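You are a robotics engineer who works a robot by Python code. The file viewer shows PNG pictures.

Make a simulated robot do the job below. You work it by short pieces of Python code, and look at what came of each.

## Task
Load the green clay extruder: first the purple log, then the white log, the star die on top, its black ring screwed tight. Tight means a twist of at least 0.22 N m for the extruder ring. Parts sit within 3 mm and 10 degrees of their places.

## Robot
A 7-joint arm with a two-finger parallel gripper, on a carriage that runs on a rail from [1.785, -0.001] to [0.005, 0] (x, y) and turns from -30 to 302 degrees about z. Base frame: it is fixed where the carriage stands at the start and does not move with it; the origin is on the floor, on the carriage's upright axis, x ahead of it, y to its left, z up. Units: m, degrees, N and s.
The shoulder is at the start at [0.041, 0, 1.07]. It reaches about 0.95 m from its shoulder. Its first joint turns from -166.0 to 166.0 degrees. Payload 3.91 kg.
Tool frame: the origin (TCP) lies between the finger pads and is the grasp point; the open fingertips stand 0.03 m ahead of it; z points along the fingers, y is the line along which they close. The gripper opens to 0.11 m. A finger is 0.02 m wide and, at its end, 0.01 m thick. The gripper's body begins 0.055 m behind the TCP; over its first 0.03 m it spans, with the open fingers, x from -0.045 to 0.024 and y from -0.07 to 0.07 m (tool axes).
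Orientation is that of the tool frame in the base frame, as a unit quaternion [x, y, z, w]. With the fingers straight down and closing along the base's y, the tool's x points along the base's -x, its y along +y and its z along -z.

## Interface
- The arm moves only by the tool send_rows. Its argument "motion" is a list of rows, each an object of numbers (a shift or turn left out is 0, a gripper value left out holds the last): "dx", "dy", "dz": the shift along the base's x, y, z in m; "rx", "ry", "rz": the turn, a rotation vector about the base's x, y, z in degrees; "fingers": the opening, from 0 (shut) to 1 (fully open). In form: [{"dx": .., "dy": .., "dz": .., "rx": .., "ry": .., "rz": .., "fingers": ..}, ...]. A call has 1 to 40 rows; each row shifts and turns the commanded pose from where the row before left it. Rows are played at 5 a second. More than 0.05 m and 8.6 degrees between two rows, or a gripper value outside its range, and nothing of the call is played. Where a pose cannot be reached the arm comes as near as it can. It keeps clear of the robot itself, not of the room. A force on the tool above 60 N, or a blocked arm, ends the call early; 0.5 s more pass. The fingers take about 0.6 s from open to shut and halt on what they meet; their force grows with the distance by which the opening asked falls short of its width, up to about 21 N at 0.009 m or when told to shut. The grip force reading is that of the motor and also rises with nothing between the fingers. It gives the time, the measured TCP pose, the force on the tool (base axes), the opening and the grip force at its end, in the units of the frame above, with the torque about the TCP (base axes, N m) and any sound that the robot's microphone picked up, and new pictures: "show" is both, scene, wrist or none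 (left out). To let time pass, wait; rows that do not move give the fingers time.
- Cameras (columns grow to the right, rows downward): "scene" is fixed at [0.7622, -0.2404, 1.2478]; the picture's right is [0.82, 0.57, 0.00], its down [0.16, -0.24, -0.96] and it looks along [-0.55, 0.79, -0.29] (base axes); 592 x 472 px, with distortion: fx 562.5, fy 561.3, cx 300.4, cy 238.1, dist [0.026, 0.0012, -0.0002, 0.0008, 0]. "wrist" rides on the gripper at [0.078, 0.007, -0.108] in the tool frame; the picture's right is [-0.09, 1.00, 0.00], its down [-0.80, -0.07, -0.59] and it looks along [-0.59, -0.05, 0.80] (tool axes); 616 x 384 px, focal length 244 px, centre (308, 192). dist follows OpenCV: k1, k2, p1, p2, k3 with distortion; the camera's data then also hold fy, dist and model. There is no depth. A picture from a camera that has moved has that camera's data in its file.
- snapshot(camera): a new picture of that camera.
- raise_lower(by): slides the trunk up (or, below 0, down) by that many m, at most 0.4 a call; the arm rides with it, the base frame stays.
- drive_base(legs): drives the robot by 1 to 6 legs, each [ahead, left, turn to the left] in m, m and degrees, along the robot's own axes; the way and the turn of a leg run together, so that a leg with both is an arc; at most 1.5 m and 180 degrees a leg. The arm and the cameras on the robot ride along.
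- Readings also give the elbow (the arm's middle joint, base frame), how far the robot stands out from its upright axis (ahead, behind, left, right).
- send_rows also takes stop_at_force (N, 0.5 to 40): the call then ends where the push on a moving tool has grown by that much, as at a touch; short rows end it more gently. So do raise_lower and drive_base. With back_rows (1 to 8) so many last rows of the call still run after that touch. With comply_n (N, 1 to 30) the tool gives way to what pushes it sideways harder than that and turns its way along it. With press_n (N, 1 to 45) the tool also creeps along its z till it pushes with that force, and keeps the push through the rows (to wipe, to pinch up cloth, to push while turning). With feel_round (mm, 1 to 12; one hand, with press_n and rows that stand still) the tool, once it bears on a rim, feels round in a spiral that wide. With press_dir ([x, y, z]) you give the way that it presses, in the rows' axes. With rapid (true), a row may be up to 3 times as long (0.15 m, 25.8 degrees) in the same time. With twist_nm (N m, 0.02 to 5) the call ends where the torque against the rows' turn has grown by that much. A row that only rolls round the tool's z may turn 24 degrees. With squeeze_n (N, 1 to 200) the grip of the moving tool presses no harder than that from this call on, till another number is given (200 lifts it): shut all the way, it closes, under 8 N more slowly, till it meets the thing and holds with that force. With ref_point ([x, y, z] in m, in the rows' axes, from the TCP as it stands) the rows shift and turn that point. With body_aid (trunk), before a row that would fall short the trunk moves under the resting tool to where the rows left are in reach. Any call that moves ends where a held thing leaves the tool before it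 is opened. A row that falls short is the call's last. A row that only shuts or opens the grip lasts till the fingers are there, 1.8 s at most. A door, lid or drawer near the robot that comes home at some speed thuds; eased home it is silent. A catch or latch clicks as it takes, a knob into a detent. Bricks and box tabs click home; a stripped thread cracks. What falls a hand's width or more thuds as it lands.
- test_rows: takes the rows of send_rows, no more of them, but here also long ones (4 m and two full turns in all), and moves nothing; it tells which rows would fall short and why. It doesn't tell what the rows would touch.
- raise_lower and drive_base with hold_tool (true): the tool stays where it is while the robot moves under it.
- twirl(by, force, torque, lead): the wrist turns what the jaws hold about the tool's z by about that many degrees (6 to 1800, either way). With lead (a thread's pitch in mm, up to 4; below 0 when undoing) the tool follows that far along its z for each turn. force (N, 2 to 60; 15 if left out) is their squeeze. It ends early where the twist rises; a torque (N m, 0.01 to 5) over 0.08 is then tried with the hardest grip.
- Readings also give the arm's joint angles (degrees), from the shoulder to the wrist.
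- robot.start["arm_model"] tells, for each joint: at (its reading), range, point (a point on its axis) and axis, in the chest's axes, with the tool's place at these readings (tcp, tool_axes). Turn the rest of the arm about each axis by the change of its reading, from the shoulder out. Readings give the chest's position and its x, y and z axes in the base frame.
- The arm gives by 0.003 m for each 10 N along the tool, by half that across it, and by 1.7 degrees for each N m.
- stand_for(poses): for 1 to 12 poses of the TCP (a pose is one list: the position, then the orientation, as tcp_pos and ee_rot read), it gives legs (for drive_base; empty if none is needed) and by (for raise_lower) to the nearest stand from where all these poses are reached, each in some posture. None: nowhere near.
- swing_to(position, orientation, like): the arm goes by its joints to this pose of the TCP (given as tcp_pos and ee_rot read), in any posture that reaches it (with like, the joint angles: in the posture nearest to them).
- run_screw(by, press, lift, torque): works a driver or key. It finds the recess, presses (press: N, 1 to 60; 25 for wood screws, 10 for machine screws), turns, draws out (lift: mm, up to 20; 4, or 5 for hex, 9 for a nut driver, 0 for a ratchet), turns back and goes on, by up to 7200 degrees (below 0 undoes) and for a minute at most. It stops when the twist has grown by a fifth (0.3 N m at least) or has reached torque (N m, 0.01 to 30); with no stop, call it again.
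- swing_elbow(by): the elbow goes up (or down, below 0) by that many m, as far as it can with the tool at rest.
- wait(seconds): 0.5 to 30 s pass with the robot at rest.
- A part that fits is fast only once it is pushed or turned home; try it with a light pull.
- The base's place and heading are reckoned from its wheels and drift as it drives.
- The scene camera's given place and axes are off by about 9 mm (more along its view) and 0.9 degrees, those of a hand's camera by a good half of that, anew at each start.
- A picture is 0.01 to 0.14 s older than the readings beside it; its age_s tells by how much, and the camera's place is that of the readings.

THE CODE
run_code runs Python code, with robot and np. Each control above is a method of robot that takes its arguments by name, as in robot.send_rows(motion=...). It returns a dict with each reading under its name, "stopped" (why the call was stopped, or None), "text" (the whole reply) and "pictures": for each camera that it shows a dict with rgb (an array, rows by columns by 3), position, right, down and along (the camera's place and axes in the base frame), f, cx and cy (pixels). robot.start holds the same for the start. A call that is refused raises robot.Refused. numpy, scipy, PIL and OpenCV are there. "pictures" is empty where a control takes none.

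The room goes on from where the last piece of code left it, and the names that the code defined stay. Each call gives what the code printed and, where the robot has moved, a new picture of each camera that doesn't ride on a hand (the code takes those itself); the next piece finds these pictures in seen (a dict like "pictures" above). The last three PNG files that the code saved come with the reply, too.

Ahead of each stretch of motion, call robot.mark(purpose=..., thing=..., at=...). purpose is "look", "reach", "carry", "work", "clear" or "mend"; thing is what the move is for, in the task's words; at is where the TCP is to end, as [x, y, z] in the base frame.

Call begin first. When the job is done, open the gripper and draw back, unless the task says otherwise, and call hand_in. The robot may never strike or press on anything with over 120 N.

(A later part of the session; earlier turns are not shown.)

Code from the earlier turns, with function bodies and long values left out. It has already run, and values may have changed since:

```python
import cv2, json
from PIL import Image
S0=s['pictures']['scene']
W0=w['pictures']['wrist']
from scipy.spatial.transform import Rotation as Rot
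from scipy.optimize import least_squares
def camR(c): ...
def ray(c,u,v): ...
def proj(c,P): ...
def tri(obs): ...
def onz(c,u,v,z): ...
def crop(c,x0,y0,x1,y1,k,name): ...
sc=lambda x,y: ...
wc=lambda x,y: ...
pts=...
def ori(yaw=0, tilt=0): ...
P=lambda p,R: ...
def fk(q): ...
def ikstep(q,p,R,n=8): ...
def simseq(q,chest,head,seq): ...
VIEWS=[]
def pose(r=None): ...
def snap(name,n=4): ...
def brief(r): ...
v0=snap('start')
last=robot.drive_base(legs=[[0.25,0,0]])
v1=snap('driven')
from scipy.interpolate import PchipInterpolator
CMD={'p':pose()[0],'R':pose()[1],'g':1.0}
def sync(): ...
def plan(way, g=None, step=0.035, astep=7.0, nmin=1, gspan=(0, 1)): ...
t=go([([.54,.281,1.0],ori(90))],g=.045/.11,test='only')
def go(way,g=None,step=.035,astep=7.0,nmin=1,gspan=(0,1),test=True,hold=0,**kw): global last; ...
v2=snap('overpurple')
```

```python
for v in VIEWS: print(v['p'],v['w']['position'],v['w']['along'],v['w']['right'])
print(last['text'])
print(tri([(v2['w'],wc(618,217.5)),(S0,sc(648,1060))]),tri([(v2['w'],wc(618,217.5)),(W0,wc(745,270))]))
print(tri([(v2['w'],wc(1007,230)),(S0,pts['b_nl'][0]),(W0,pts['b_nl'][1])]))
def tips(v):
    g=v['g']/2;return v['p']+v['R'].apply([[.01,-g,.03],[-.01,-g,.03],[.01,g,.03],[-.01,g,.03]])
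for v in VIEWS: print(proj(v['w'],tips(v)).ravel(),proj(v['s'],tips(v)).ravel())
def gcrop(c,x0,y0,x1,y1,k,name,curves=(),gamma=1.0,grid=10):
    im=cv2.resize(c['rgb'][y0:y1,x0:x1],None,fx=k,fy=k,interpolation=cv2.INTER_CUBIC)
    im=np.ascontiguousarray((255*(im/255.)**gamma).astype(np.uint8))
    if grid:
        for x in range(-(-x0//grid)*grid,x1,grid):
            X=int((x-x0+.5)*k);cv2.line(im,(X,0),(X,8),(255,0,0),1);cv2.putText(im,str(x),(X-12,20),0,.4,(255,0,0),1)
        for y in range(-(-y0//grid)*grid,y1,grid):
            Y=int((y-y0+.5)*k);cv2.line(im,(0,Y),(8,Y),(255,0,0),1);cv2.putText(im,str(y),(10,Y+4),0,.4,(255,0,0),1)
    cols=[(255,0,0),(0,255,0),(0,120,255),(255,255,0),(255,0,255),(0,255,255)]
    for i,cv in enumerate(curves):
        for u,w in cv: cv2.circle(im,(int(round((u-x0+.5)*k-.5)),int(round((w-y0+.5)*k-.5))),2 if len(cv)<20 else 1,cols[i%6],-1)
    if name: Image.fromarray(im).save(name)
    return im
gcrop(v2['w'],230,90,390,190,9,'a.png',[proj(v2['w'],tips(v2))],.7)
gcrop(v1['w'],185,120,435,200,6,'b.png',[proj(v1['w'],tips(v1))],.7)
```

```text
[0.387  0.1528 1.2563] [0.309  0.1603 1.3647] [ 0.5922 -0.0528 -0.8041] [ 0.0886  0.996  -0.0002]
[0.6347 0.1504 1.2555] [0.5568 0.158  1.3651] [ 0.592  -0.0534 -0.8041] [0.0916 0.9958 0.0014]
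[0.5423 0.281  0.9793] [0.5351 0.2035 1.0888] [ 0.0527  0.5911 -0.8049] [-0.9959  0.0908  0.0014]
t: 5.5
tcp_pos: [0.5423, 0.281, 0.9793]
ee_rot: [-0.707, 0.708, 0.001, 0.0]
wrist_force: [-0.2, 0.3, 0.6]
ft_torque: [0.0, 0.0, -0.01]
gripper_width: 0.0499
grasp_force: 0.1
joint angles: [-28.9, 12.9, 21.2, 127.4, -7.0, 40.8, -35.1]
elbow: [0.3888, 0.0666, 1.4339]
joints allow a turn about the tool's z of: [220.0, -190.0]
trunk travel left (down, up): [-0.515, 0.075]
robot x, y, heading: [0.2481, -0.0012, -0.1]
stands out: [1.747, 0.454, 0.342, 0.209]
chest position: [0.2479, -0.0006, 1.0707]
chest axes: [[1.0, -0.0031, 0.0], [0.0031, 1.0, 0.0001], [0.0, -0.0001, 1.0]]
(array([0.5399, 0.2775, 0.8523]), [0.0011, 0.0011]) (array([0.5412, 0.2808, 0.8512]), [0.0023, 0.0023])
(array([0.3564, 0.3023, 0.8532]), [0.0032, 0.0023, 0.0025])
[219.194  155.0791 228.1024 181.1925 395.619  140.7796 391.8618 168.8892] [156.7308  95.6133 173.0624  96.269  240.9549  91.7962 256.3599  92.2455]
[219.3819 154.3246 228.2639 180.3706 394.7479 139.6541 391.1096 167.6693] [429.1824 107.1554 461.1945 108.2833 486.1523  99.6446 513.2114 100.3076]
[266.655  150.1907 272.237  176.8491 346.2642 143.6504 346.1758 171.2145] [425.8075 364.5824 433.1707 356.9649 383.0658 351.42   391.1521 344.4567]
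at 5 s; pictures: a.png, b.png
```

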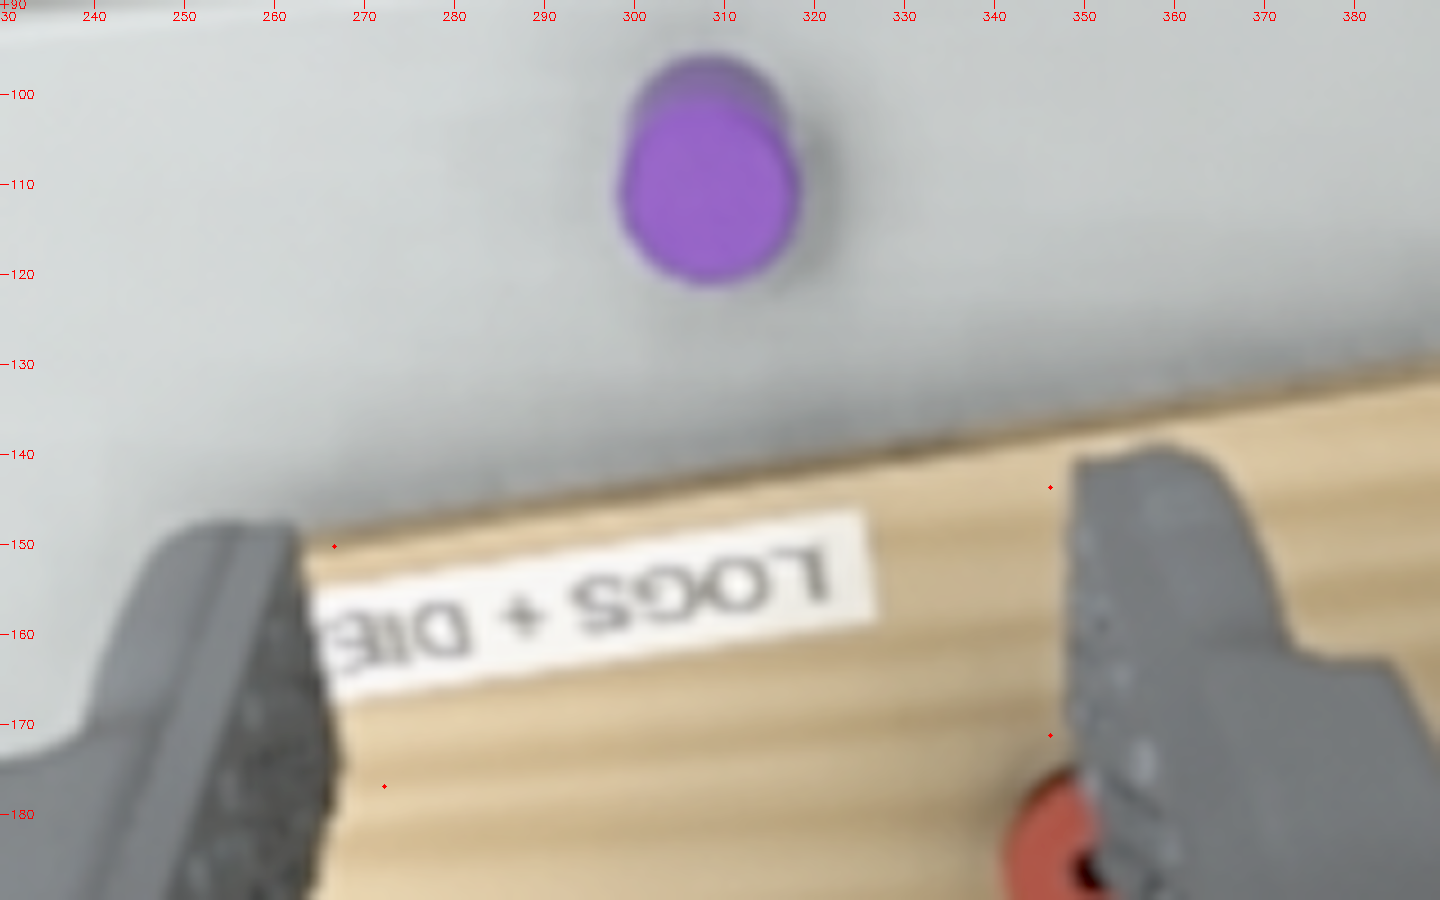

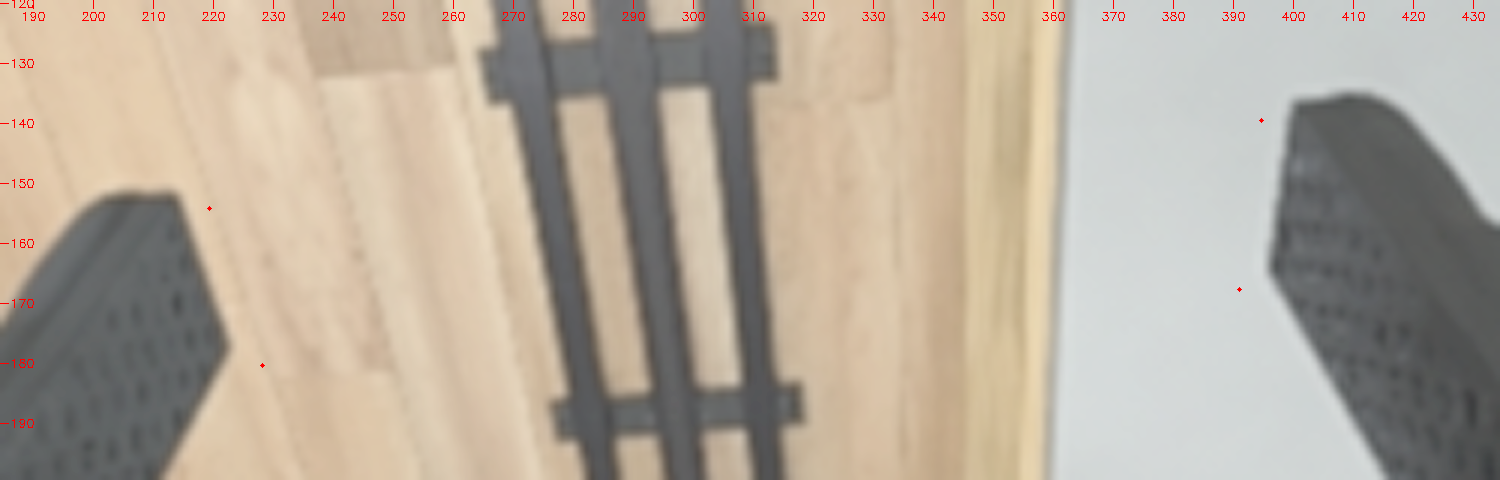

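```python
CMD['p']=CMD['p']+np.array([.002,0,0])
go([([.540,.279,.92],None)],g=.04/.11)
v3=snap('nearpurple');crop(v3['w'],0,0,616,384,2,'a.png')
gcrop(v3['s'],350,380,460,460,12,'b.png',[proj(v3['s'],tips(v3))],.7)
gcrop(v2['s'],355,320,465,400,12,'c.png',[proj(v2['s'],tips(v2))],.7)
```

```text
{'t': 6.3, 'stopped': None, 'tcp_pos': [0.5389, 0.2782, 0.9201], 'ee_rot': [-0.706, 0.709, 0.001, -0.001], 'wrist_force': [0.7, 0.0, -0.4], 'ft_torque': [-0.01, 0.01, -0.01], 'gripper_width': 0.0401, 'grasp_force': 0.0, 'joint angles': [-31.5, 20.2, 18.8, 130.4, -12.3, 31.2, -30.2]}
   joints allow a turn about the tool's z of: [260.0, -190.0]
   err mm [-1.1 -0.8  0.1] deg [ 0.      0.162  -0.2429]
at 6 s; pictures: scene, a.png, b.png, c.png
```

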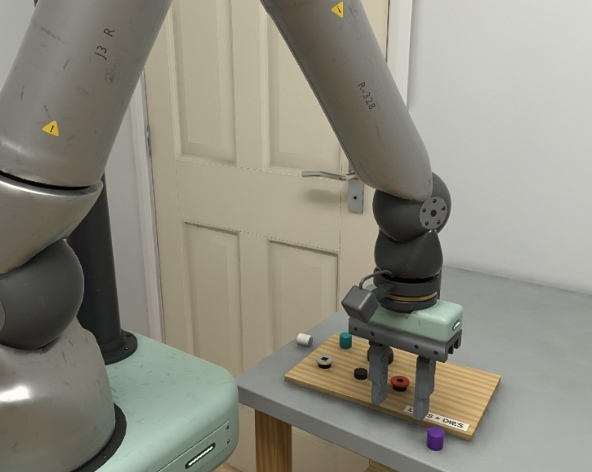

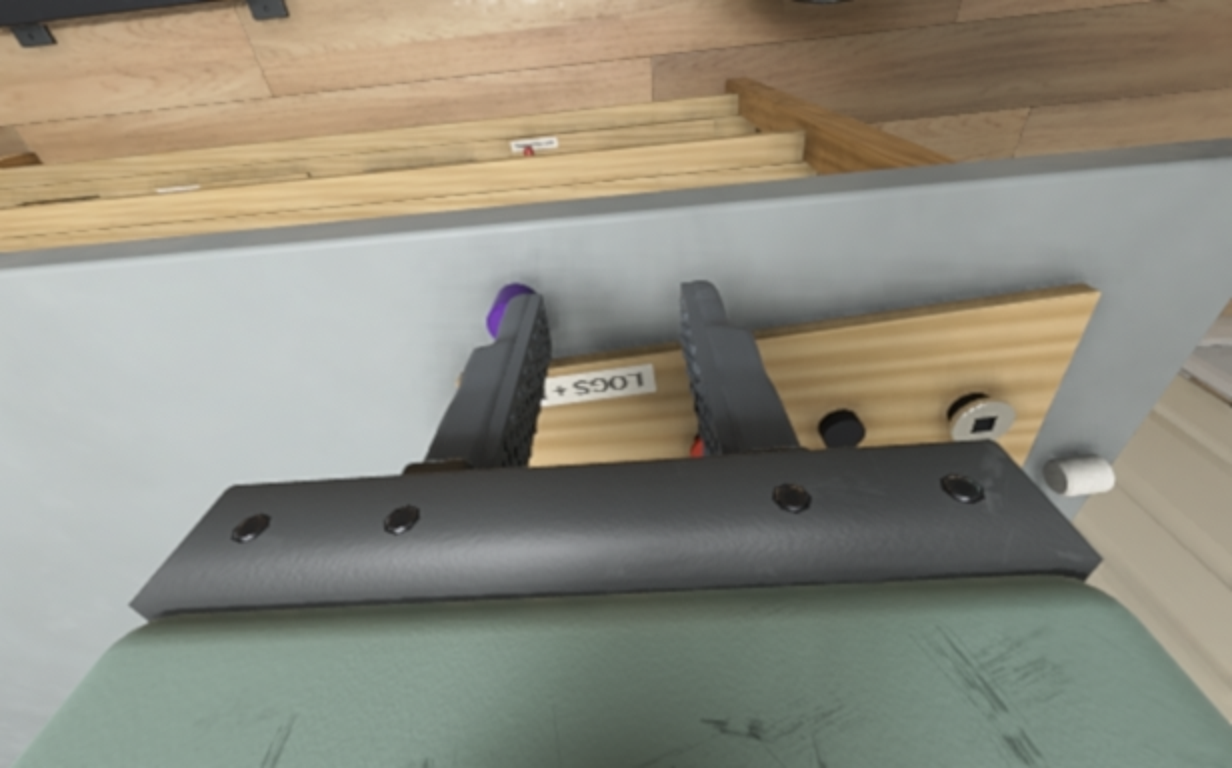

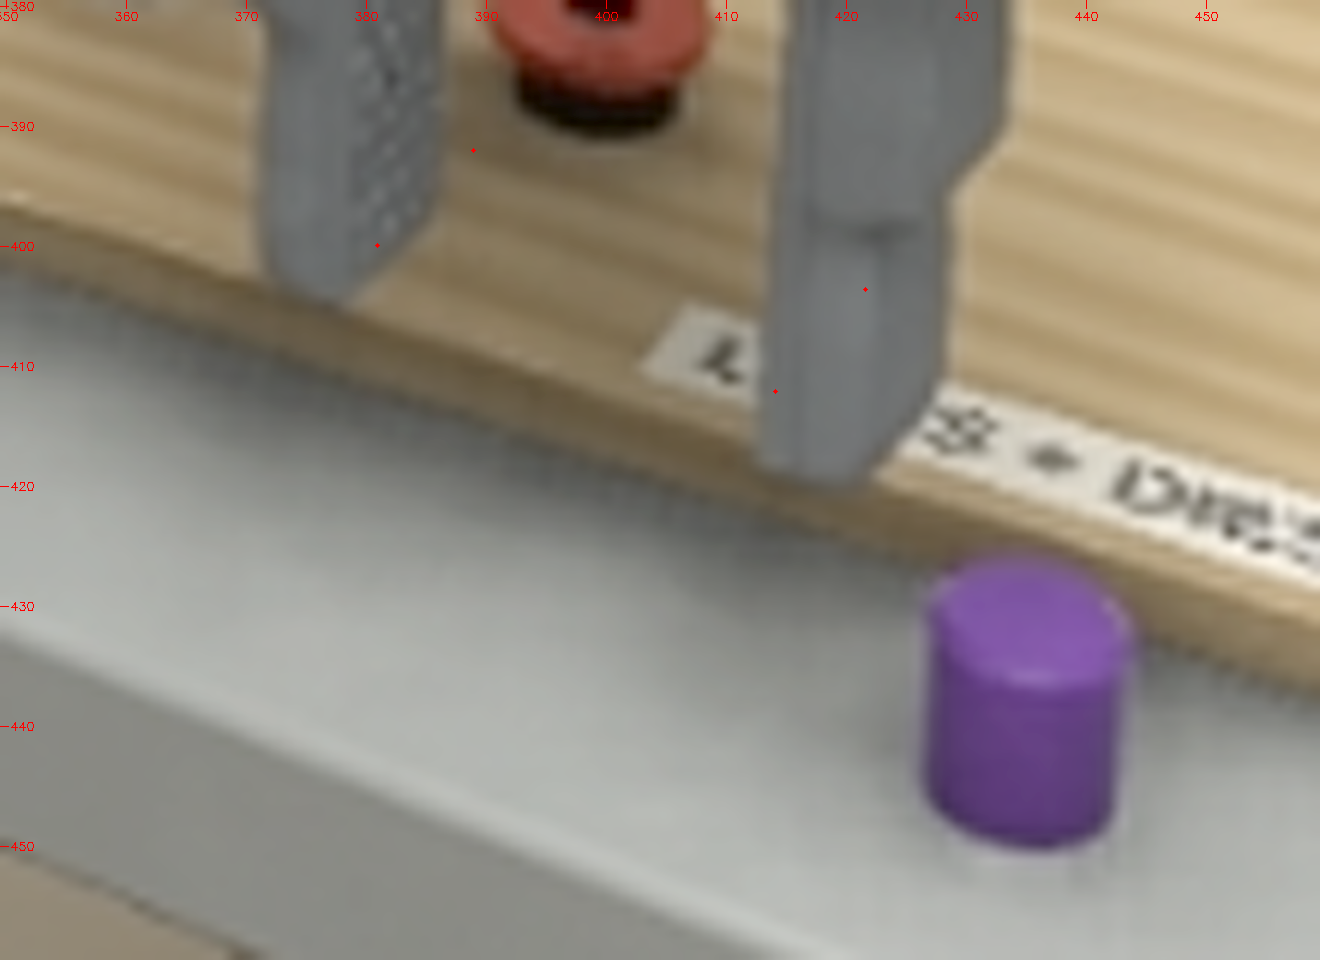

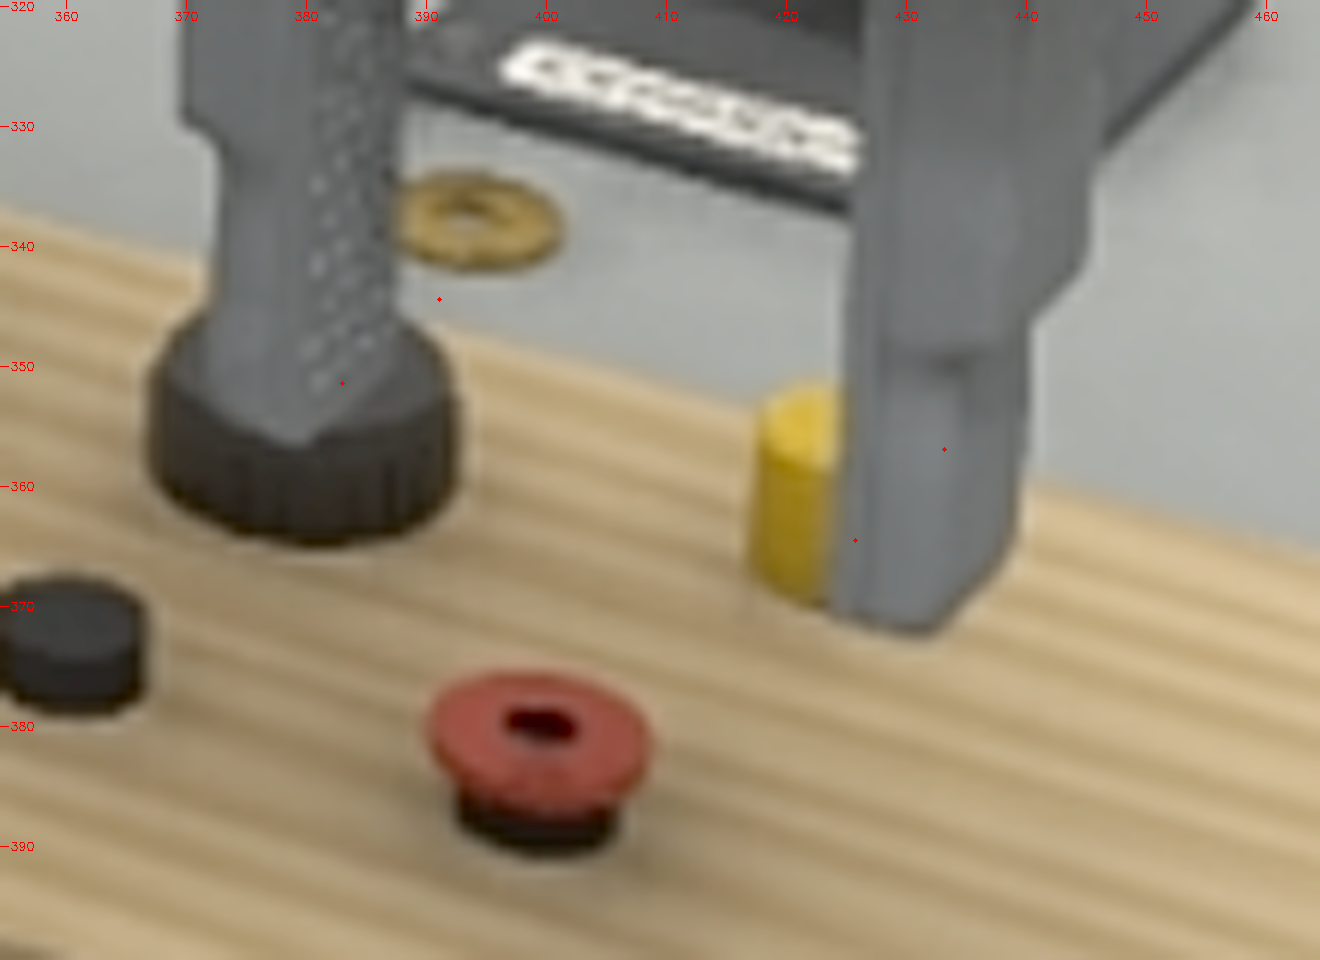

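```python
def sheet(items,name,k=14,h=16,cols=3,gamma=.8):
    ims=[]
    for it in items:
        c,u,v=it[:3];u=int(round(u));v=int(round(v));H,W=c['rgb'].shape[:2]
        x0=int(np.clip(u-h,0,W-2*h));y0=int(np.clip(v-h,0,H-2*h))
        ims.append(gcrop(c,x0,y0,x0+2*h,y0+2*h,k,None,it[3] if len(it)>3 else (),gamma,5))
    while len(ims)%cols: ims.append(np.zeros_like(ims[0]))
    Image.fromarray(np.vstack([np.hstack(ims[i:i+cols]) for i in range(0,len(ims),cols)])).save(name)
sheet([(v2['w'],403,176),(v2['w'],460,171),(v2['w'],500,116),(v3['w'],421,214),(v3['w'],491,210),(v3['w'],545,146),(v2['w'],322,152),(v3['w'],322,189),(v2['w'],585,58)],'a.png')
sheet([(v0['s'],360,373),(v0['s'],324,360),(v0['s'],286,377),(v0['s'],408,408),(v0['s'],468,430),(v0['s'],498,377),(v0['s'],231,382),(v0['s'],338,334),(v0['s'],400,382)],'b.png')
sheet([(v0['w'],417,86),(v0['w'],421,54),(v0['w'],392,37),(v0['w'],394,130),(v0['w'],392,156),(v0['w'],455,151),(v1['w'],408,30),(v0['w'],480,21),(v0['w'],416,115)],'c.png')
```

```text
at 6 s; pictures: a.png, b.png, c.png
```

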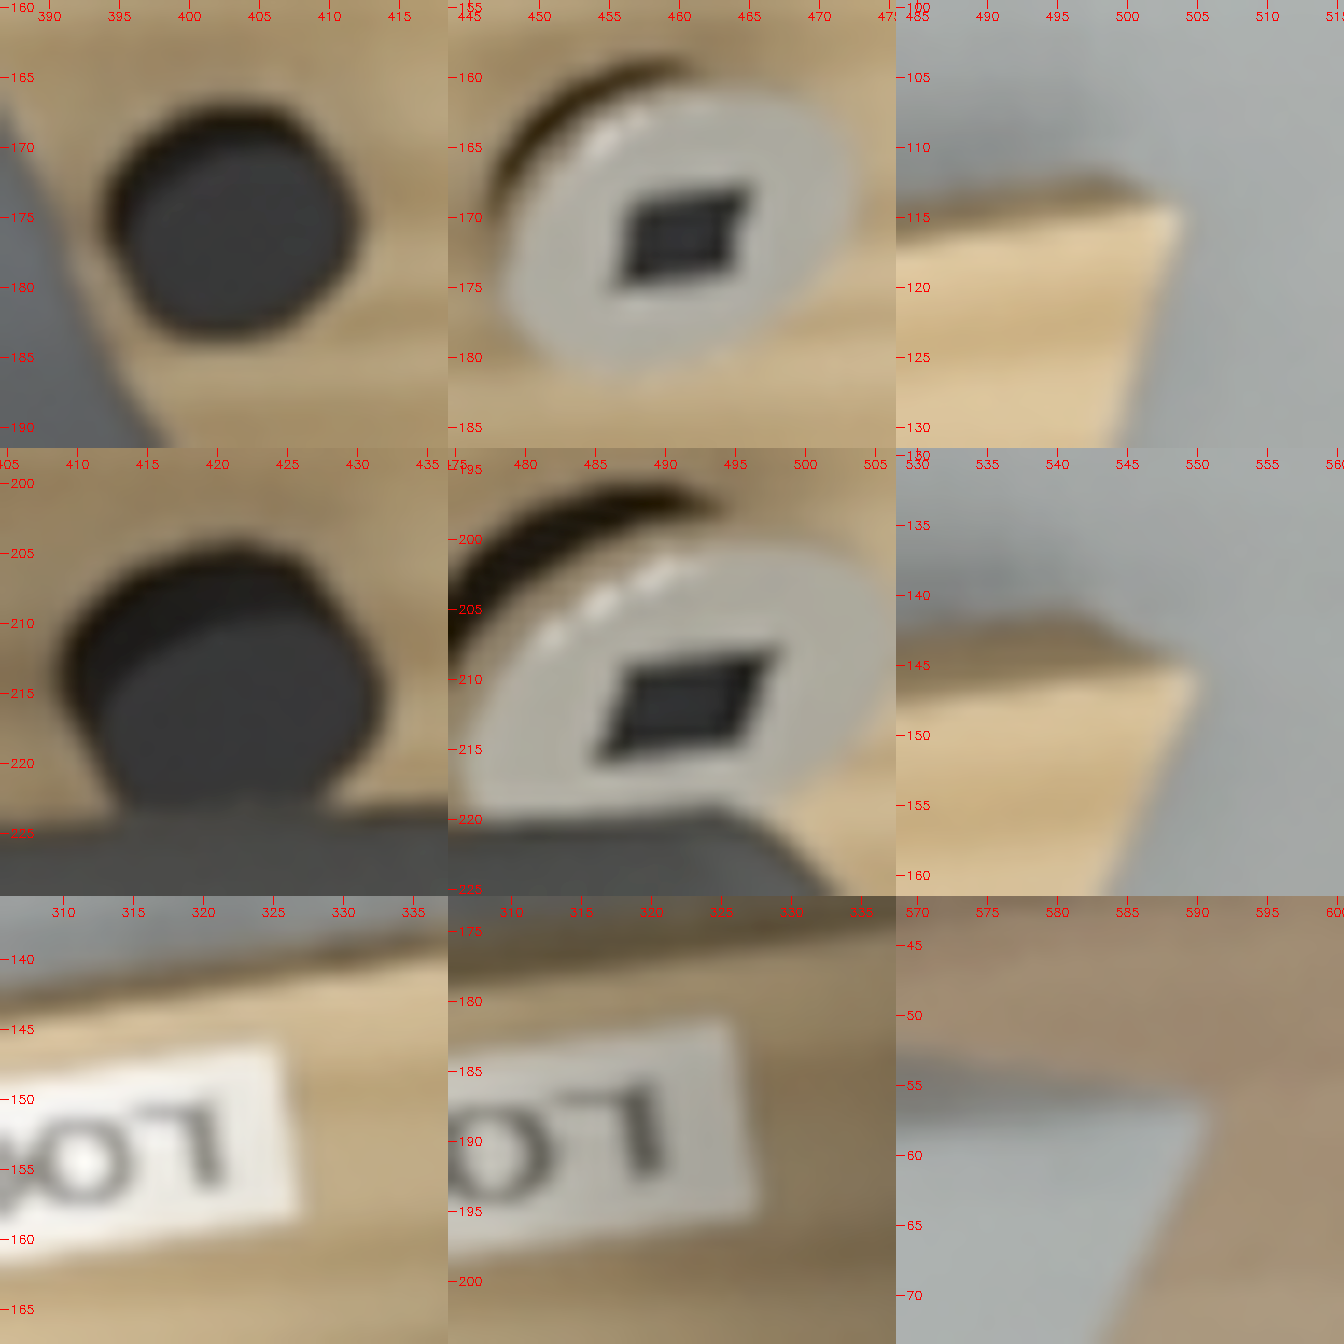

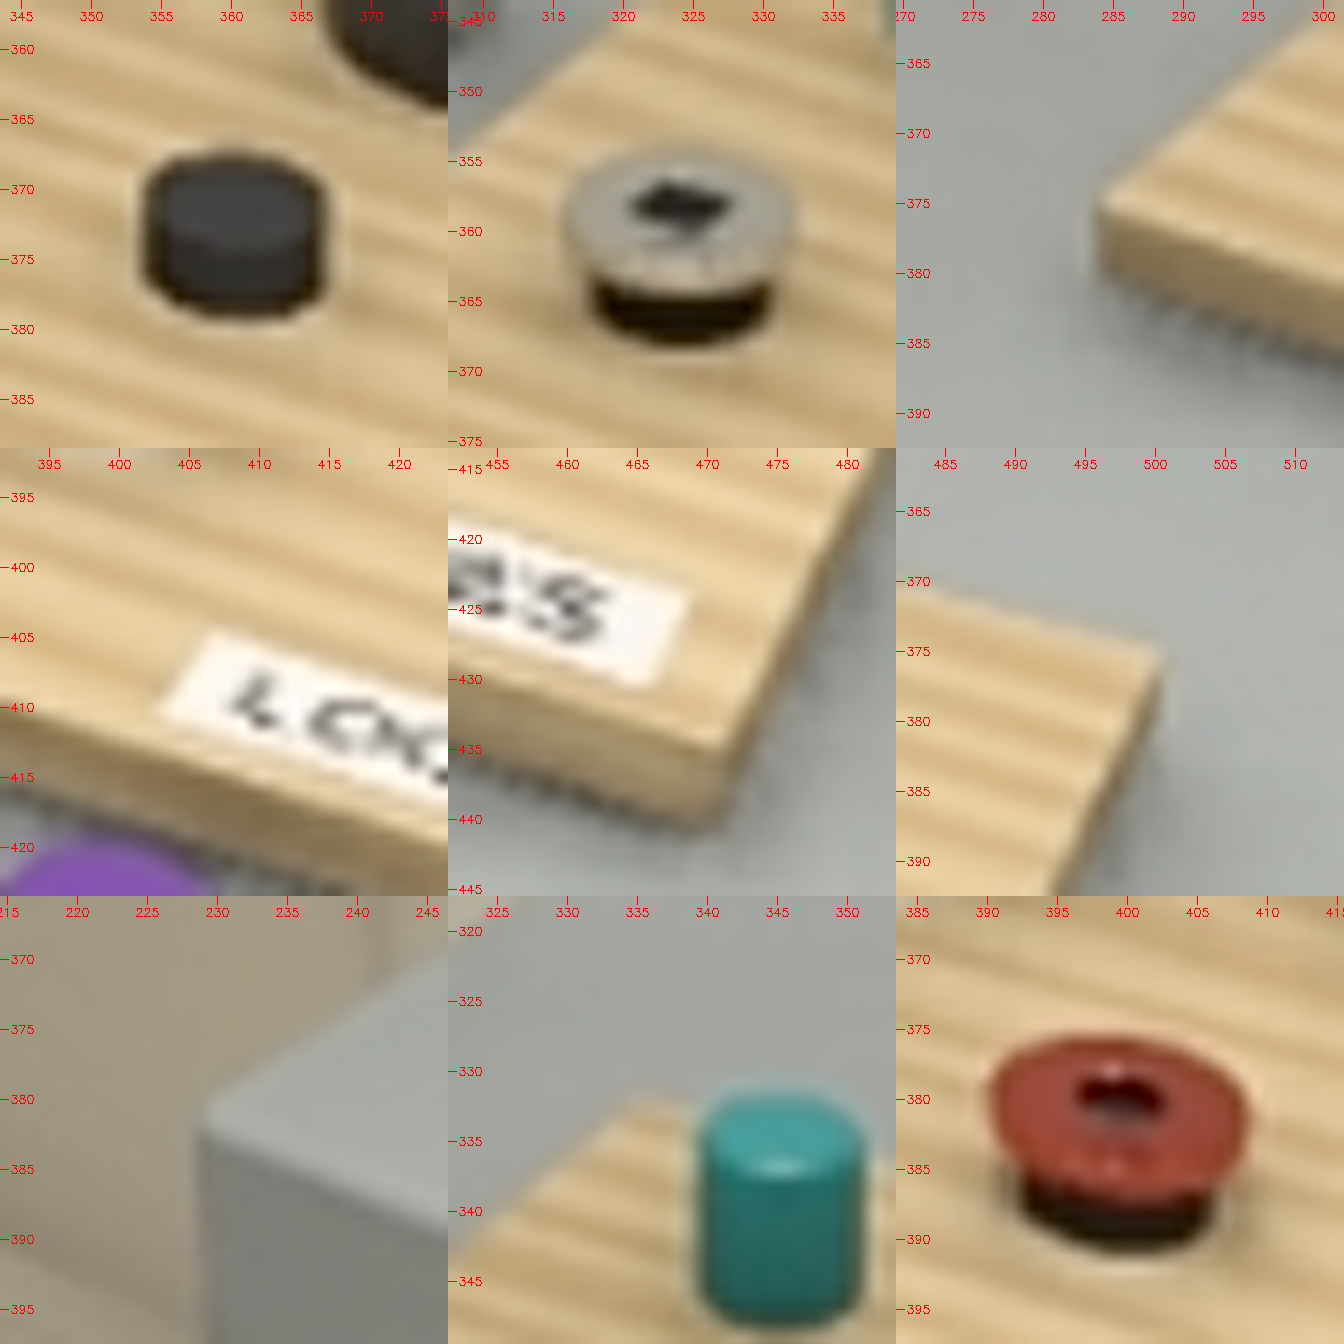

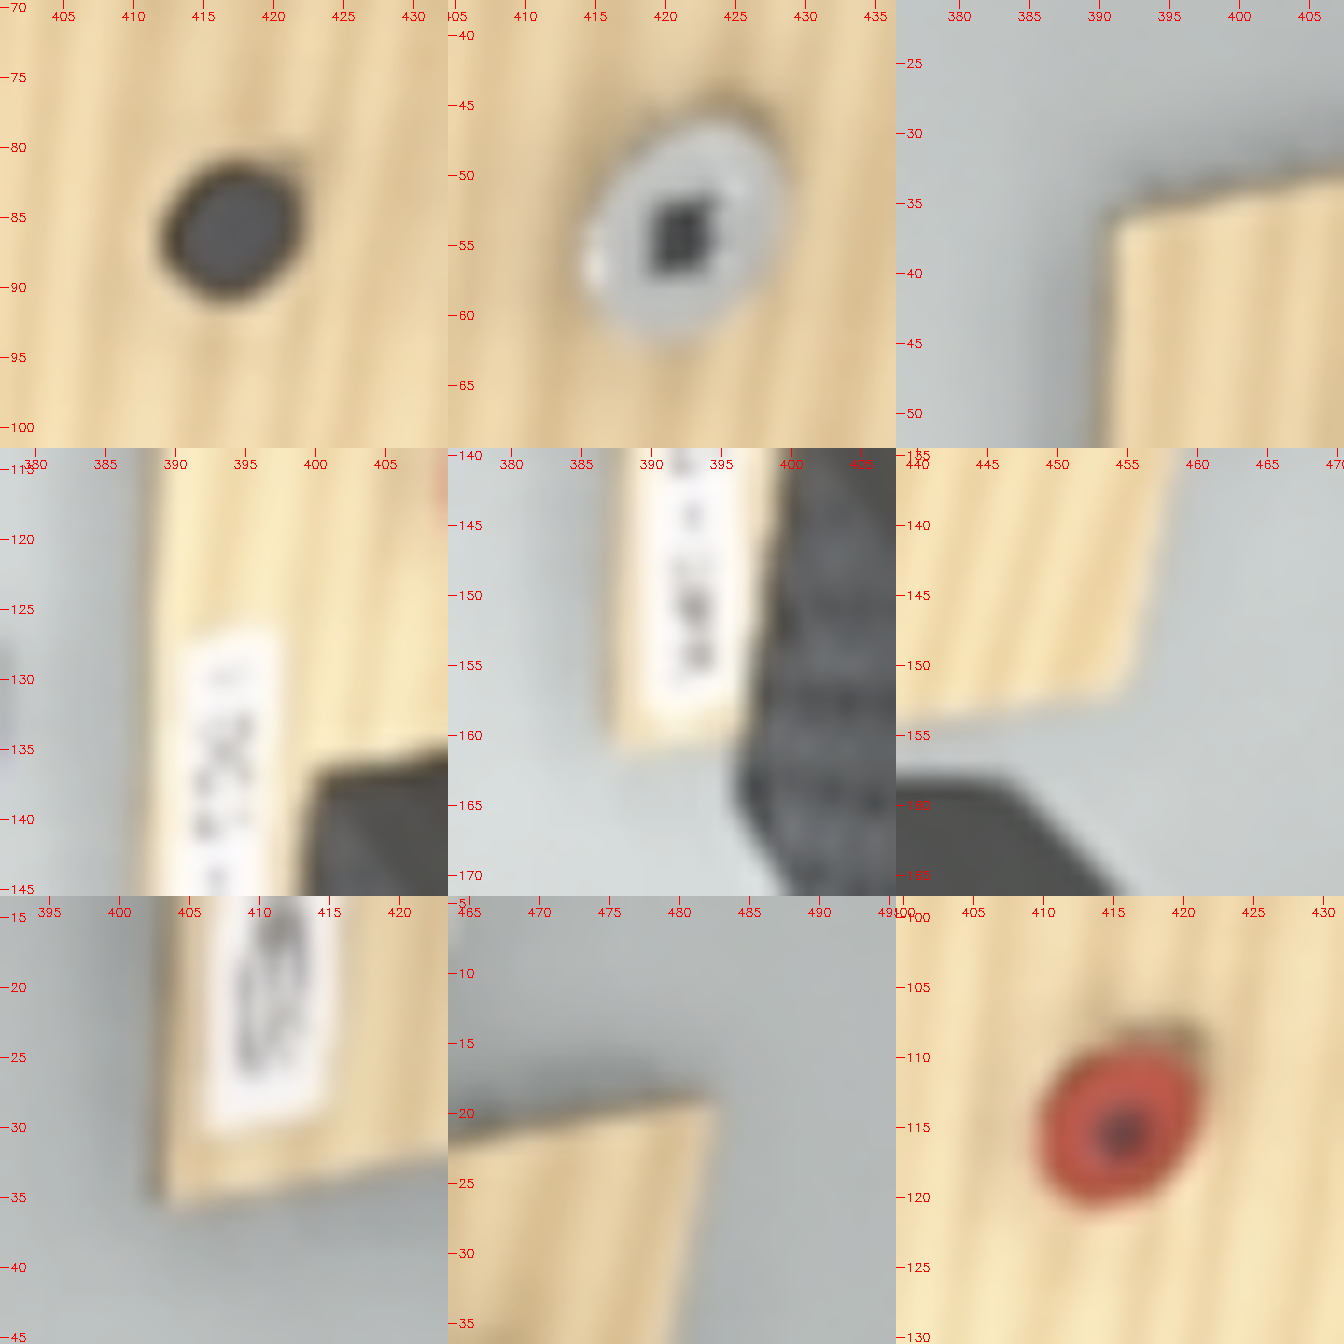

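```python
from scipy.ndimage import map_coordinates,gaussian_filter1d
HE_t0=np.array([.0778,.0073,-.1092]);HE_R0=Rot.from_rotvec([-27.6,-30.09,91.59],degrees=True)
PAR={};PRI={}
def par(n,v,s=None):
    PAR[n]=np.array(v,float).ravel()
    if s is not None: PRI[n]=(PAR[n].copy(),np.ones(len(PAR[n]))*np.array(s,float))
    elif n in PRI: del PRI[n]
d2r=np.pi/180
par('he',np.zeros(6),[.004]*3+[.5*d2r]*3);par('sc',np.zeros(6),[.009]*3+[.9*d2r]*3);par('fw',[1.],.005);par('fs',[1.],.005)
par('fing',[.03,.01,.001],[.001,.0005,.001])
def addview(i,st=.0006,sr=.1): par('v%d'%i,np.zeros(6),[st]*3+[sr*d2r]*3)
addview(0,.002,.2)
for i in(1,2,3): addview(i)
def vpose(i,P=None):
    P=P or PAR;v=VIEWS[i];d=P['v%d'%i]
    if 'pm' not in v:
        Rc=Rot.from_matrix(camR(v['w']))*HE_R0.inv();v['Rm']=Rot.concatenate([Rc,v['R']]).mean();v['pm']=(v['p']+v['w']['position']-v['Rm'].apply(HE_t0))/2;v['Mm']=v['Rm'].as_matrix()
    return v['pm']+d[:3],cv2.Rodrigues(d[3:].copy())[0]@v['Mm']
HE_M0=HE_R0.as_matrix();SC_M0=Rot.from_matrix(camR(S0)).as_matrix()
def cam(k,P=None):
    # k: 's' scene, 't' wrist camera in tool frame, int: wrist camera of a view
    P=P or PAR
    if '_c' in P and k in P['_c']: return P['_c'][k]
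    if k=='s':
        M=cv2.Rodrigues(P['sc'][3:].copy())[0]@SC_M0;c=dict(position=S0['position']+P['sc'][:3],f=S0['f']*P['fs'][0],fy=S0['fy']*P['fs'][0],cx=S0['cx']-.5,cy=S0['cy']-.5,dist=S0['dist'])
    else:
        M=cv2.Rodrigues(P['he'][3:].copy())[0]@HE_M0;t=HE_t0+P['he'][:3]
        if k!='t':
            p,R=vpose(k,P);t=p+R@t;M=R@M
        c=dict(position=t,f=244.5*P['fw'][0],cx=307.5,cy=191.5)
    c.update(right=M[:,0],down=M[:,1],along=M[:,2])
    if '_c' in P: P['_c'][k]=c
    return c
def ftips(g,P=None):
    z,h,o=(P or PAR)['fing'];g=g/2+o;return np.array([[h,-g,z],[-h,-g,z],[h,g,z],[-h,g,z]])
RES={}
def ptobs(n,obs,s=.4):
    if n not in PAR: par(n,tri([(cam(k),uv) for k,uv in obs.items()])[0])
    for k,uv in obs.items(): RES[(n,k)]=(lambda P,k=k,uv=np.array(uv):(proj(cam(k,P),P[n])[0]-uv)/s)
ptobs('post',{2:(403.2,176.8),3:(421.8,217.0),'s':(360.3,371.0),0:(417.2,86.2)})
ptobs('grey',{2:(460.4,171.5),3:(491.5,212.0),'s':(324.1,358.6),0:(421.3,54.4)})
ptobs('b_nl',{2:(504.3,113.9),3:(550.6,144.9),'s':(283.5,375.2),0:(391.0,36.0)})
ptobs('lLn',{2:(325.3,146.0),3:(325.7,181.1),'s':(402.6,410.6),0:(390.6,127.6)})
ptobs('lLf',{2:(327.2,158.5),3:(327.9,195.4),'s':(406.7,404.4),0:(397.5,126.2)})
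ptobs('lRn',{'s':(466.0,431.0),1:(405.9,30.6),0:(389.5,158.5)})
ptobs('lRf',{'s':(469.2,424.0),1:(414.8,29.0)})
ptobs('tc',{2:(591.6,56.0),'s':(228.5,381.3)},.8)
ptobs('b_nr',{'s':(470.8,435.3),0:(387.6,161.7),1:(403.2,36.2)})
ptobs('b_fr',{'s':(500.6,374.9),0:(455.2,152.3)})
ptobs('b_fl',{'s':(335.0,331.3),0:(482.9,19.0)})
ptobs('red',{'s':(399.5,380.5),0:(415.8,115.5)})
RES['level']=lambda P:(lambda z:(z-z.mean())/.0003)(np.array([P[k][2] for k in('b_nl','b_nr','b_fr','b_fl','lLn','lLf','lRn','lRf')]))
def fingw(g,d):
    RES[('fw',g)]=lambda P:((proj(cam('t',P),ftips(g,P)[list(d)])-np.array(list(d.values())))/.5).ravel()
fingw(.1101,{0:(214.0,151.5),1:(222.8,177.5),2:(400.0,136.3),3:(396.0,164.3)})
fingw(.0499,{0:(262.5,147.5),1:(267.8,174.5),2:(348.8,140.3),3:(347.8,168.5)})
def fings(i,d,s=.7):
    def f(P):
        p,R=vpose(i,P);return ((proj(cam('s',P),p+ftips(VIEWS[i]['g'],P)[list(d)]@R.T)-np.array(list(d.values())))/s).ravel()
    RES[('fs',i)]=f
fings(3,{0:(412.3,418.2),2:(378.3,405.0),3:(385.8,397.5)});fings(2,{0:(423.6,370.5),2:(380.0,356.3)});fings(0,{1:(167.8,106.0),2:(239.0,99.3),3:(253.6,100.0)})
SD={}
def solve(free=None,keys=None,show=True):
    names=[n for n in PAR if free is None or n in free];keys=list(keys or RES)
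    ix=np.cumsum([0]+[len(PAR[n]) for n in names])
    def un(x):
        P=dict(PAR);P['_c']={}
        for j,n in enumerate(names): P[n]=x[ix[j]:ix[j+1]]
        return P
    def f(x):
        P=un(x);return np.concatenate([np.ravel(RES[k](P)) for k in keys]+[(P[n]-PRI[n][0])/PRI[n][1] for n in names if n in PRI])
    x0=np.concatenate([PAR[n] for n in names])
    def jac(x):
        f0=f(x);J=np.empty((len(f0),len(x)))
        for j in range(len(x)):
            y=x.copy();y[j]+=1e-6;J[:,j]=(f(y)-f0)/1e-6
        return J
    r=least_squares(f,x0,jac=jac,x_scale=.001,loss='soft_l1',f_scale=1.5,max_nfev=25)
    sd=np.sqrt(np.abs(np.diag(np.linalg.pinv(r.jac.T@r.jac,1e-15))))
    for j,n in enumerate(names): PAR[n]=r.x[ix[j]:ix[j+1]].copy();SD[n]=sd[ix[j]:ix[j+1]]
    print('rms',np.sqrt(np.mean(r.fun**2)),'worst',sorted([(round(float(np.sqrt(np.mean(np.square(RES[k](PAR))))),2),k) for k in keys],key=lambda a:-a[0])[:6])
    for n in (names if show is True else show): print(n,PAR[n],'+-',SD[n])
solve()
```

```text
rms 0.3863409183226863 worst [(1.09, ('post', 2)), (0.81, ('post', 0)), (0.63, ('grey', 's')), (0.59, ('b_fl', 's')), (0.56, ('b_nr', 's')), (0.53, ('fw', 0.0499))]
he [-0.005  -0.      0.0036  0.0014  0.0057 -0.0003] +- [0.0007 0.0005 0.0014 0.0025 0.003  0.0027]
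sc [ 0.0031  0.0049  0.01   -0.0045 -0.0007  0.0041] +- [0.0028 0.0032 0.0028 0.0032 0.0024 0.0037]
fw [1.0044] +- [0.0049]
fs [0.9988] +- [0.0047]
fing [0.0299 0.0096 0.0009] +- [0.001  0.0001 0.0002]
v0 [ 0.0005 -0.0002  0.0003 -0.      0.0005 -0.0019] +- [0.0014 0.0013 0.0014 0.0027 0.0028 0.0026]
v1 [ 0.      0.0001  0.      0.0004 -0.0001 -0.0001] +- [0.0006 0.0006 0.0006 0.0016 0.0016 0.0017]
v2 [ 0.      0.0001  0.0002  0.     -0.0001 -0.0003] +- [0.0005 0.0005 0.0005 0.0017 0.0016 0.0016]
v3 [-0.0001 -0.0002 -0.0003 -0.0002 -0.0002  0.0006] +- [0.0005 0.0005 0.0005 0.0017 0.0016 0.0016]
post [0.4468 0.3569 0.8674] +- [0.0009 0.0011 0.0016]
grey [0.3918 0.3531 0.871 ] +- [0.001  0.001  0.0015]
b_nl [0.3608 0.3005 0.8597] +- [0.0011 0.0008 0.0014]
lLn [0.5272 0.3175 0.8598] +- [0.0005 0.0008 0.0014]
lLf [0.5259 0.332  0.8598] +- [0.0005 0.0008 0.0014]
lRn [0.6027 0.3228 0.8598] +- [0.0007 0.0011 0.0014]
lRf [0.6015 0.3375 0.8598] +- [0.0007 0.0012 0.0014]
tc [0.2974 0.2602 0.8488] +- [0.0023 0.0012 0.0022]
b_nr [0.61   0.3189 0.8598] +- [0.0007 0.0011 0.0014]
b_fr [0.5991 0.4689 0.8598] +- [0.001  0.0017 0.0014]
b_fl [0.3498 0.4507 0.8599] +- [0.0013 0.0015 0.0015]
red [0.5017 0.3619 0.8701] +- [0.0008 0.0012 0.0016]
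at 6 s; pictures: none, as the robot has not moved
```

```python
TH=np.linspace(0,2*np.pi,72,endpoint=False)
def circ(c,r,ax=(0,0,1)):
    ax=np.array(ax,float);ax/=np.linalg.norm(ax);a=np.cross([0,1,0],ax);a/=np.linalg.norm(a);b=np.cross(ax,a)
    return np.array(c)+r*(np.cos(TH)[:,None]*a+np.sin(TH)[:,None]*b)
def cyl(c0,ax,r,h,ch=.0005):
    ax=np.array(ax,float);ax/=np.linalg.norm(ax);c0=np.array(c0)
    return np.vstack([circ(c0,r-ch,ax),circ(c0+ch*ax,r,ax),circ(c0+(h-ch)*ax,r,ax),circ(c0+h*ax,r-ch,ax)])
def hull(uv): return uv[cv2.convexHull((uv-uv.mean(0)).astype(np.float32),returnPoints=False)[:,0]]
def sdist(H,q):
    e=np.roll(H,-1,0)-H;l=np.linalg.norm(e,axis=1);m=l>1e-3;n=np.stack([e[m,1],-e[m,0]],1)/l[m,None];H=H[m]
    n*=np.sign(((H-H.mean(0))*n).sum(1))[:,None]
    return (q@n.T-(H*n).sum(1)).max(1)
def resamp(H,ds=1.5):
    Hc=np.vstack([H,H[:1]]);L=np.r_[0,np.cumsum(np.linalg.norm(np.diff(Hc,axis=0),axis=1))];s=np.arange(0,L[-1],ds)
    f=lambda s:np.stack([np.interp(s%L[-1],L,Hc[:,0]),np.interp(s%L[-1],L,Hc[:,1])],1)
    p=f(s);t=f(s+.7)-f(s-.7);n=np.stack([t[:,1],-t[:,0]],1);n/=np.linalg.norm(n,axis=1)[:,None];n*=np.sign(((p-p.mean(0))*n).sum(1))[:,None]
    return p,n
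def edges(rgb,H,w=2.0,thr=6,sel=None,sign=0):
    p,n=resamp(H);ts=np.arange(-w-1,w+1.01,.1);out=[];im=rgb.astype(float)
    keep=[i for i in range(len(p)) if (sel is None or sel(p[i],n[i])) and 2<p[i][0]<im.shape[1]-3 and 2<p[i][1]<im.shape[0]-3]
    if not keep: return np.zeros((0,2))
    p=p[keep];n=n[keep];Q=p[:,None]+ts[None,:,None]*n[:,None]
    pr=np.stack([map_coordinates(im[...,c],[Q[...,1],Q[...,0]],order=3,mode='nearest') for c in range(3)],-1)
    G=gaussian_filter1d(pr,4,axis=1,order=1)*10
    g=np.sqrt((G**2).mean(-1)) if np.isscalar(sign) and sign==0 else (sign*G.mean(-1) if np.isscalar(sign) else G@np.array(sign))
    for i in range(len(p)):
        gi=g[i,10:-10];j=gi.argmax()
        if 0<j<len(gi)-1 and gi[j]>thr: out.append(Q[i,10+j])
    return np.array(out).reshape(-1,2)
EDG={}
def edgeobs(name,k,rgb,model,w=2.0,thr=6,sel=None,sign=0,s=.3,neff=10):
    q=edges(rgb,hull(proj(cam(k),model(PAR))),w,thr,sel,sign);EDG[(name,k)]=(rgb,model,q,dict(w=w,thr=thr,sel=sel,sign=sign,s=s,neff=neff))
    sg=s*np.sqrt(max(1,len(q)/neff))
    if len(q): RES[(name,k)]=lambda P:sdist(hull(proj(cam(k,P),model(P))),q)/sg
    else: RES.pop((name,k),None)
def reedge(keys,w=1.5):
    for key in keys:
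        rgb,model,q,kw=EDG[key];edgeobs(key[0],key[1],rgb,model,**{**kw,'w':w})
def showfit(keys,name,cols=3,gamma=.7,size=480):
    ims=[]
    for key in keys:
        ks=key if isinstance(key,list) else [key];cur=[];al=[]
        for kk in ks:
            rgb,model,q,kw=EDG[kk];H=resamp(hull(proj(cam(kk[1]),model(PAR))),1.)[0];cur+=[H,q];al.append(H)
        al=np.vstack(al);c=(al.max(0)+al.min(0))/2;h=int((al.max(0)-al.min(0)).max()/2+7);k=max(2,size//(2*h)+1)
        x0=int(np.clip(c[0]-h,0,rgb.shape[1]-2*h));y0=int(np.clip(c[1]-h,0,rgb.shape[0]-2*h))
        ims.append(cv2.resize(gcrop({'rgb':rgb},x0,y0,x0+2*h,y0+2*h,k,None,cur,gamma,10),(size,size),interpolation=cv2.INTER_AREA))
    while len(ims)%cols: ims.append(np.zeros_like(ims[0]))
    Image.fromarray(np.vstack([np.hstack(ims[i:i+cols]) for i in range(0,len(ims),cols)])).save(name)
par('tz',[.85],.003);par('log',[.009,.02],.002)
par('p_old',onz(cam(2),308.5,108.5,.86)[:2]);par('p_new',onz(cam('s'),435,438,.86)[:2]);print(PAR['p_old'],PAR['p_new'])
mold=lambda P:cyl([*P['p_old'],P['tz'][0]],(0,0,1),*P['log']);mnew=lambda P:cyl([*P['p_new'],P['tz'][0]],(0,0,1),*P['log'])
edgeobs('pold',2,v2['w']['rgb'],mold);edgeobs('pold','s',v0['s']['rgb'],mold);edgeobs('pold',0,v0['w']['rgb'],mold)
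edgeobs('pnew','s',v3['s']['rgb'],mnew);edgeobs('pnew',3,v3['w']['rgb'],mnew,sel=lambda p,n:(n[0]<-.2 and p[1]<163) or n[1]<-.95)
ks=list(EDG);solve(show=[]);reedge(ks);solve(show=['he','tz','log','p_old','p_new']);showfit(ks,'a.png')
```

```text
[0.5406 0.279 ] [0.5792 0.2902]
rms 0.5266482464473626 worst [(1.0, ('post', 2)), (0.85, ('pold', 0)), (0.84, ('post', 0)), (0.81, ('pnew', 's')), (0.66, ('grey', 's')), (0.66, ('b_fl', 's'))]
rms 0.40753883262438656 worst [(1.01, ('post', 2)), (0.87, ('post', 0)), (0.84, ('pold', 0)), (0.66, ('grey', 's')), (0.64, ('b_fl', 's')), (0.56, ('b_nr', 's'))]
he [-0.005   0.0001  0.0036  0.0019  0.0056  0.0001] +- [0.0006 0.0005 0.0013 0.0023 0.0029 0.0027]
tz [0.8493] +- [0.0012]
log [0.0089 0.0193] +- [0.0001 0.0003]
p_old [0.5406 0.2791] +- [0.0005 0.0006]
p_new [0.5786 0.2912] +- [0.0005 0.0006]
at 6 s; pictures: a.png
```

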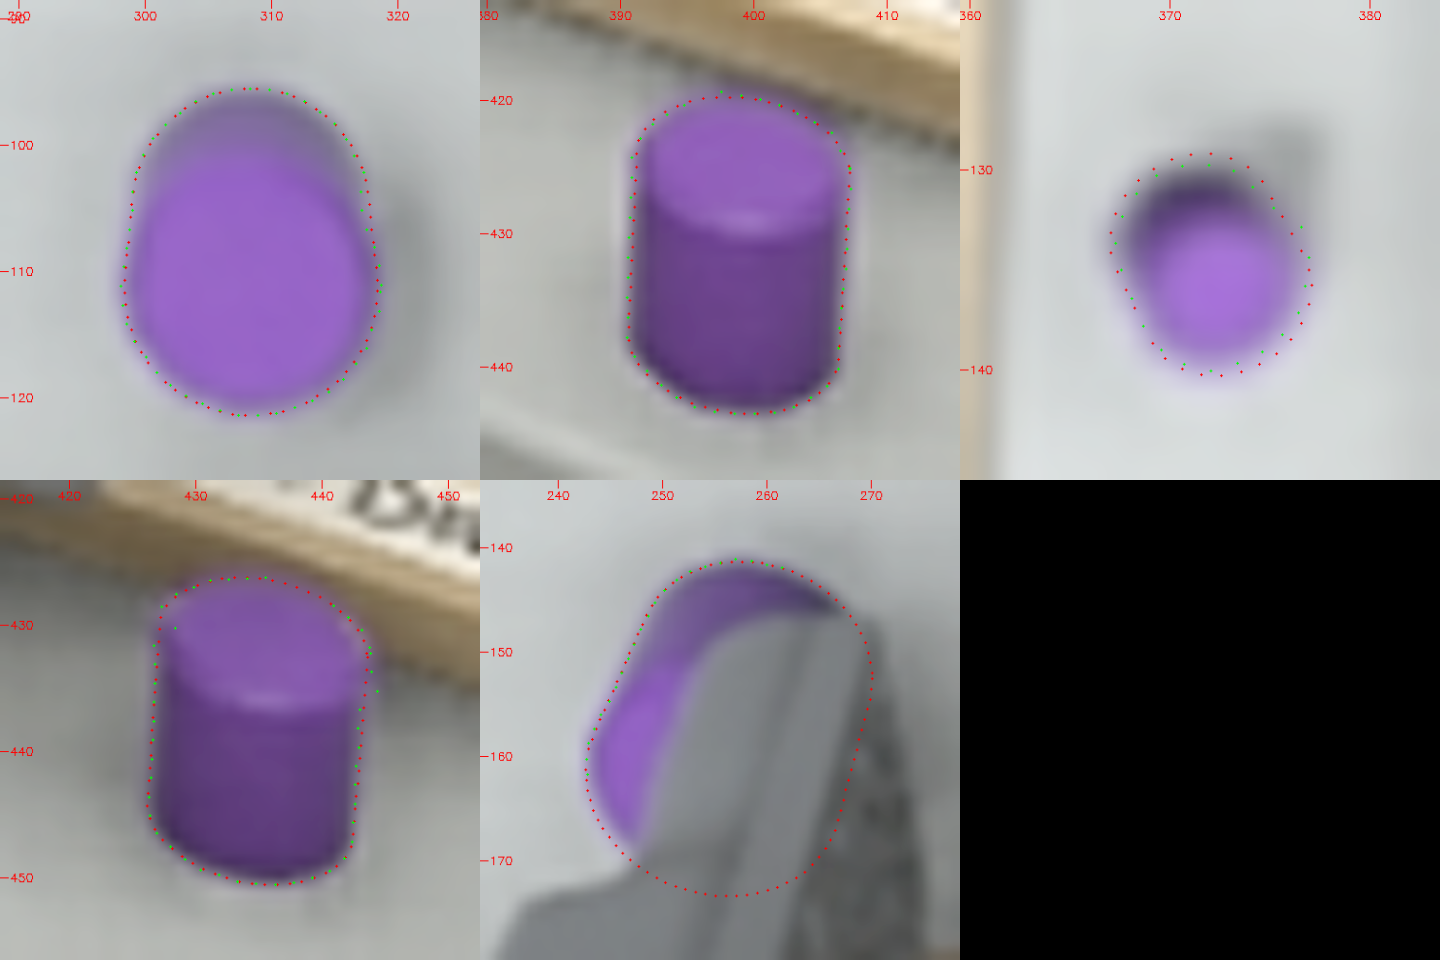

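```python
print(vpose(2)[0],vpose(3)[0])
CMD['p']=np.array([.5393,.2786,.9197])
robot.mark(purpose='reach',thing='purple log',at=[0.5786,0.2912,0.8902])
go([([.576,.2905,.910],None),([.5786,.2912,.902],None),([.5786,.2912,.8902],None)],step=.015)
v4=snap('atpurple');addview(4)
gcrop(v4['w'],230,110,390,230,8,'a.png',[resamp(hull(proj(cam(4),mnew(PAR))),1)[0],proj(cam('t'),ftips(v4['g']))],.7)
```

```text
[0.5423 0.2813 0.9795] [0.5393 0.2786 0.9203]
{'t': 7.9, 'stopped': None, 'tcp_pos': [0.5776, 0.2914, 0.8911], 'ee_rot': [-0.707, 0.707, 0.001, -0.002], 'wrist_force': [0.4, -0.2, 0.1], 'ft_torque': [0.01, 0.02, 0.02], 'gripper_width': 0.0401, 'grasp_force': 0.1, 'joint angles': [-31.3, 27.7, 16.4, 124.4, -15.1, 29.9, -30.9]}
   joints allow a turn about the tool's z of: [270.0, -180.0]
   err mm [-1.   0.2  0.9] deg [-0.081   0.2431  0.    ]
at 8 s; pictures: scene, a.png
```

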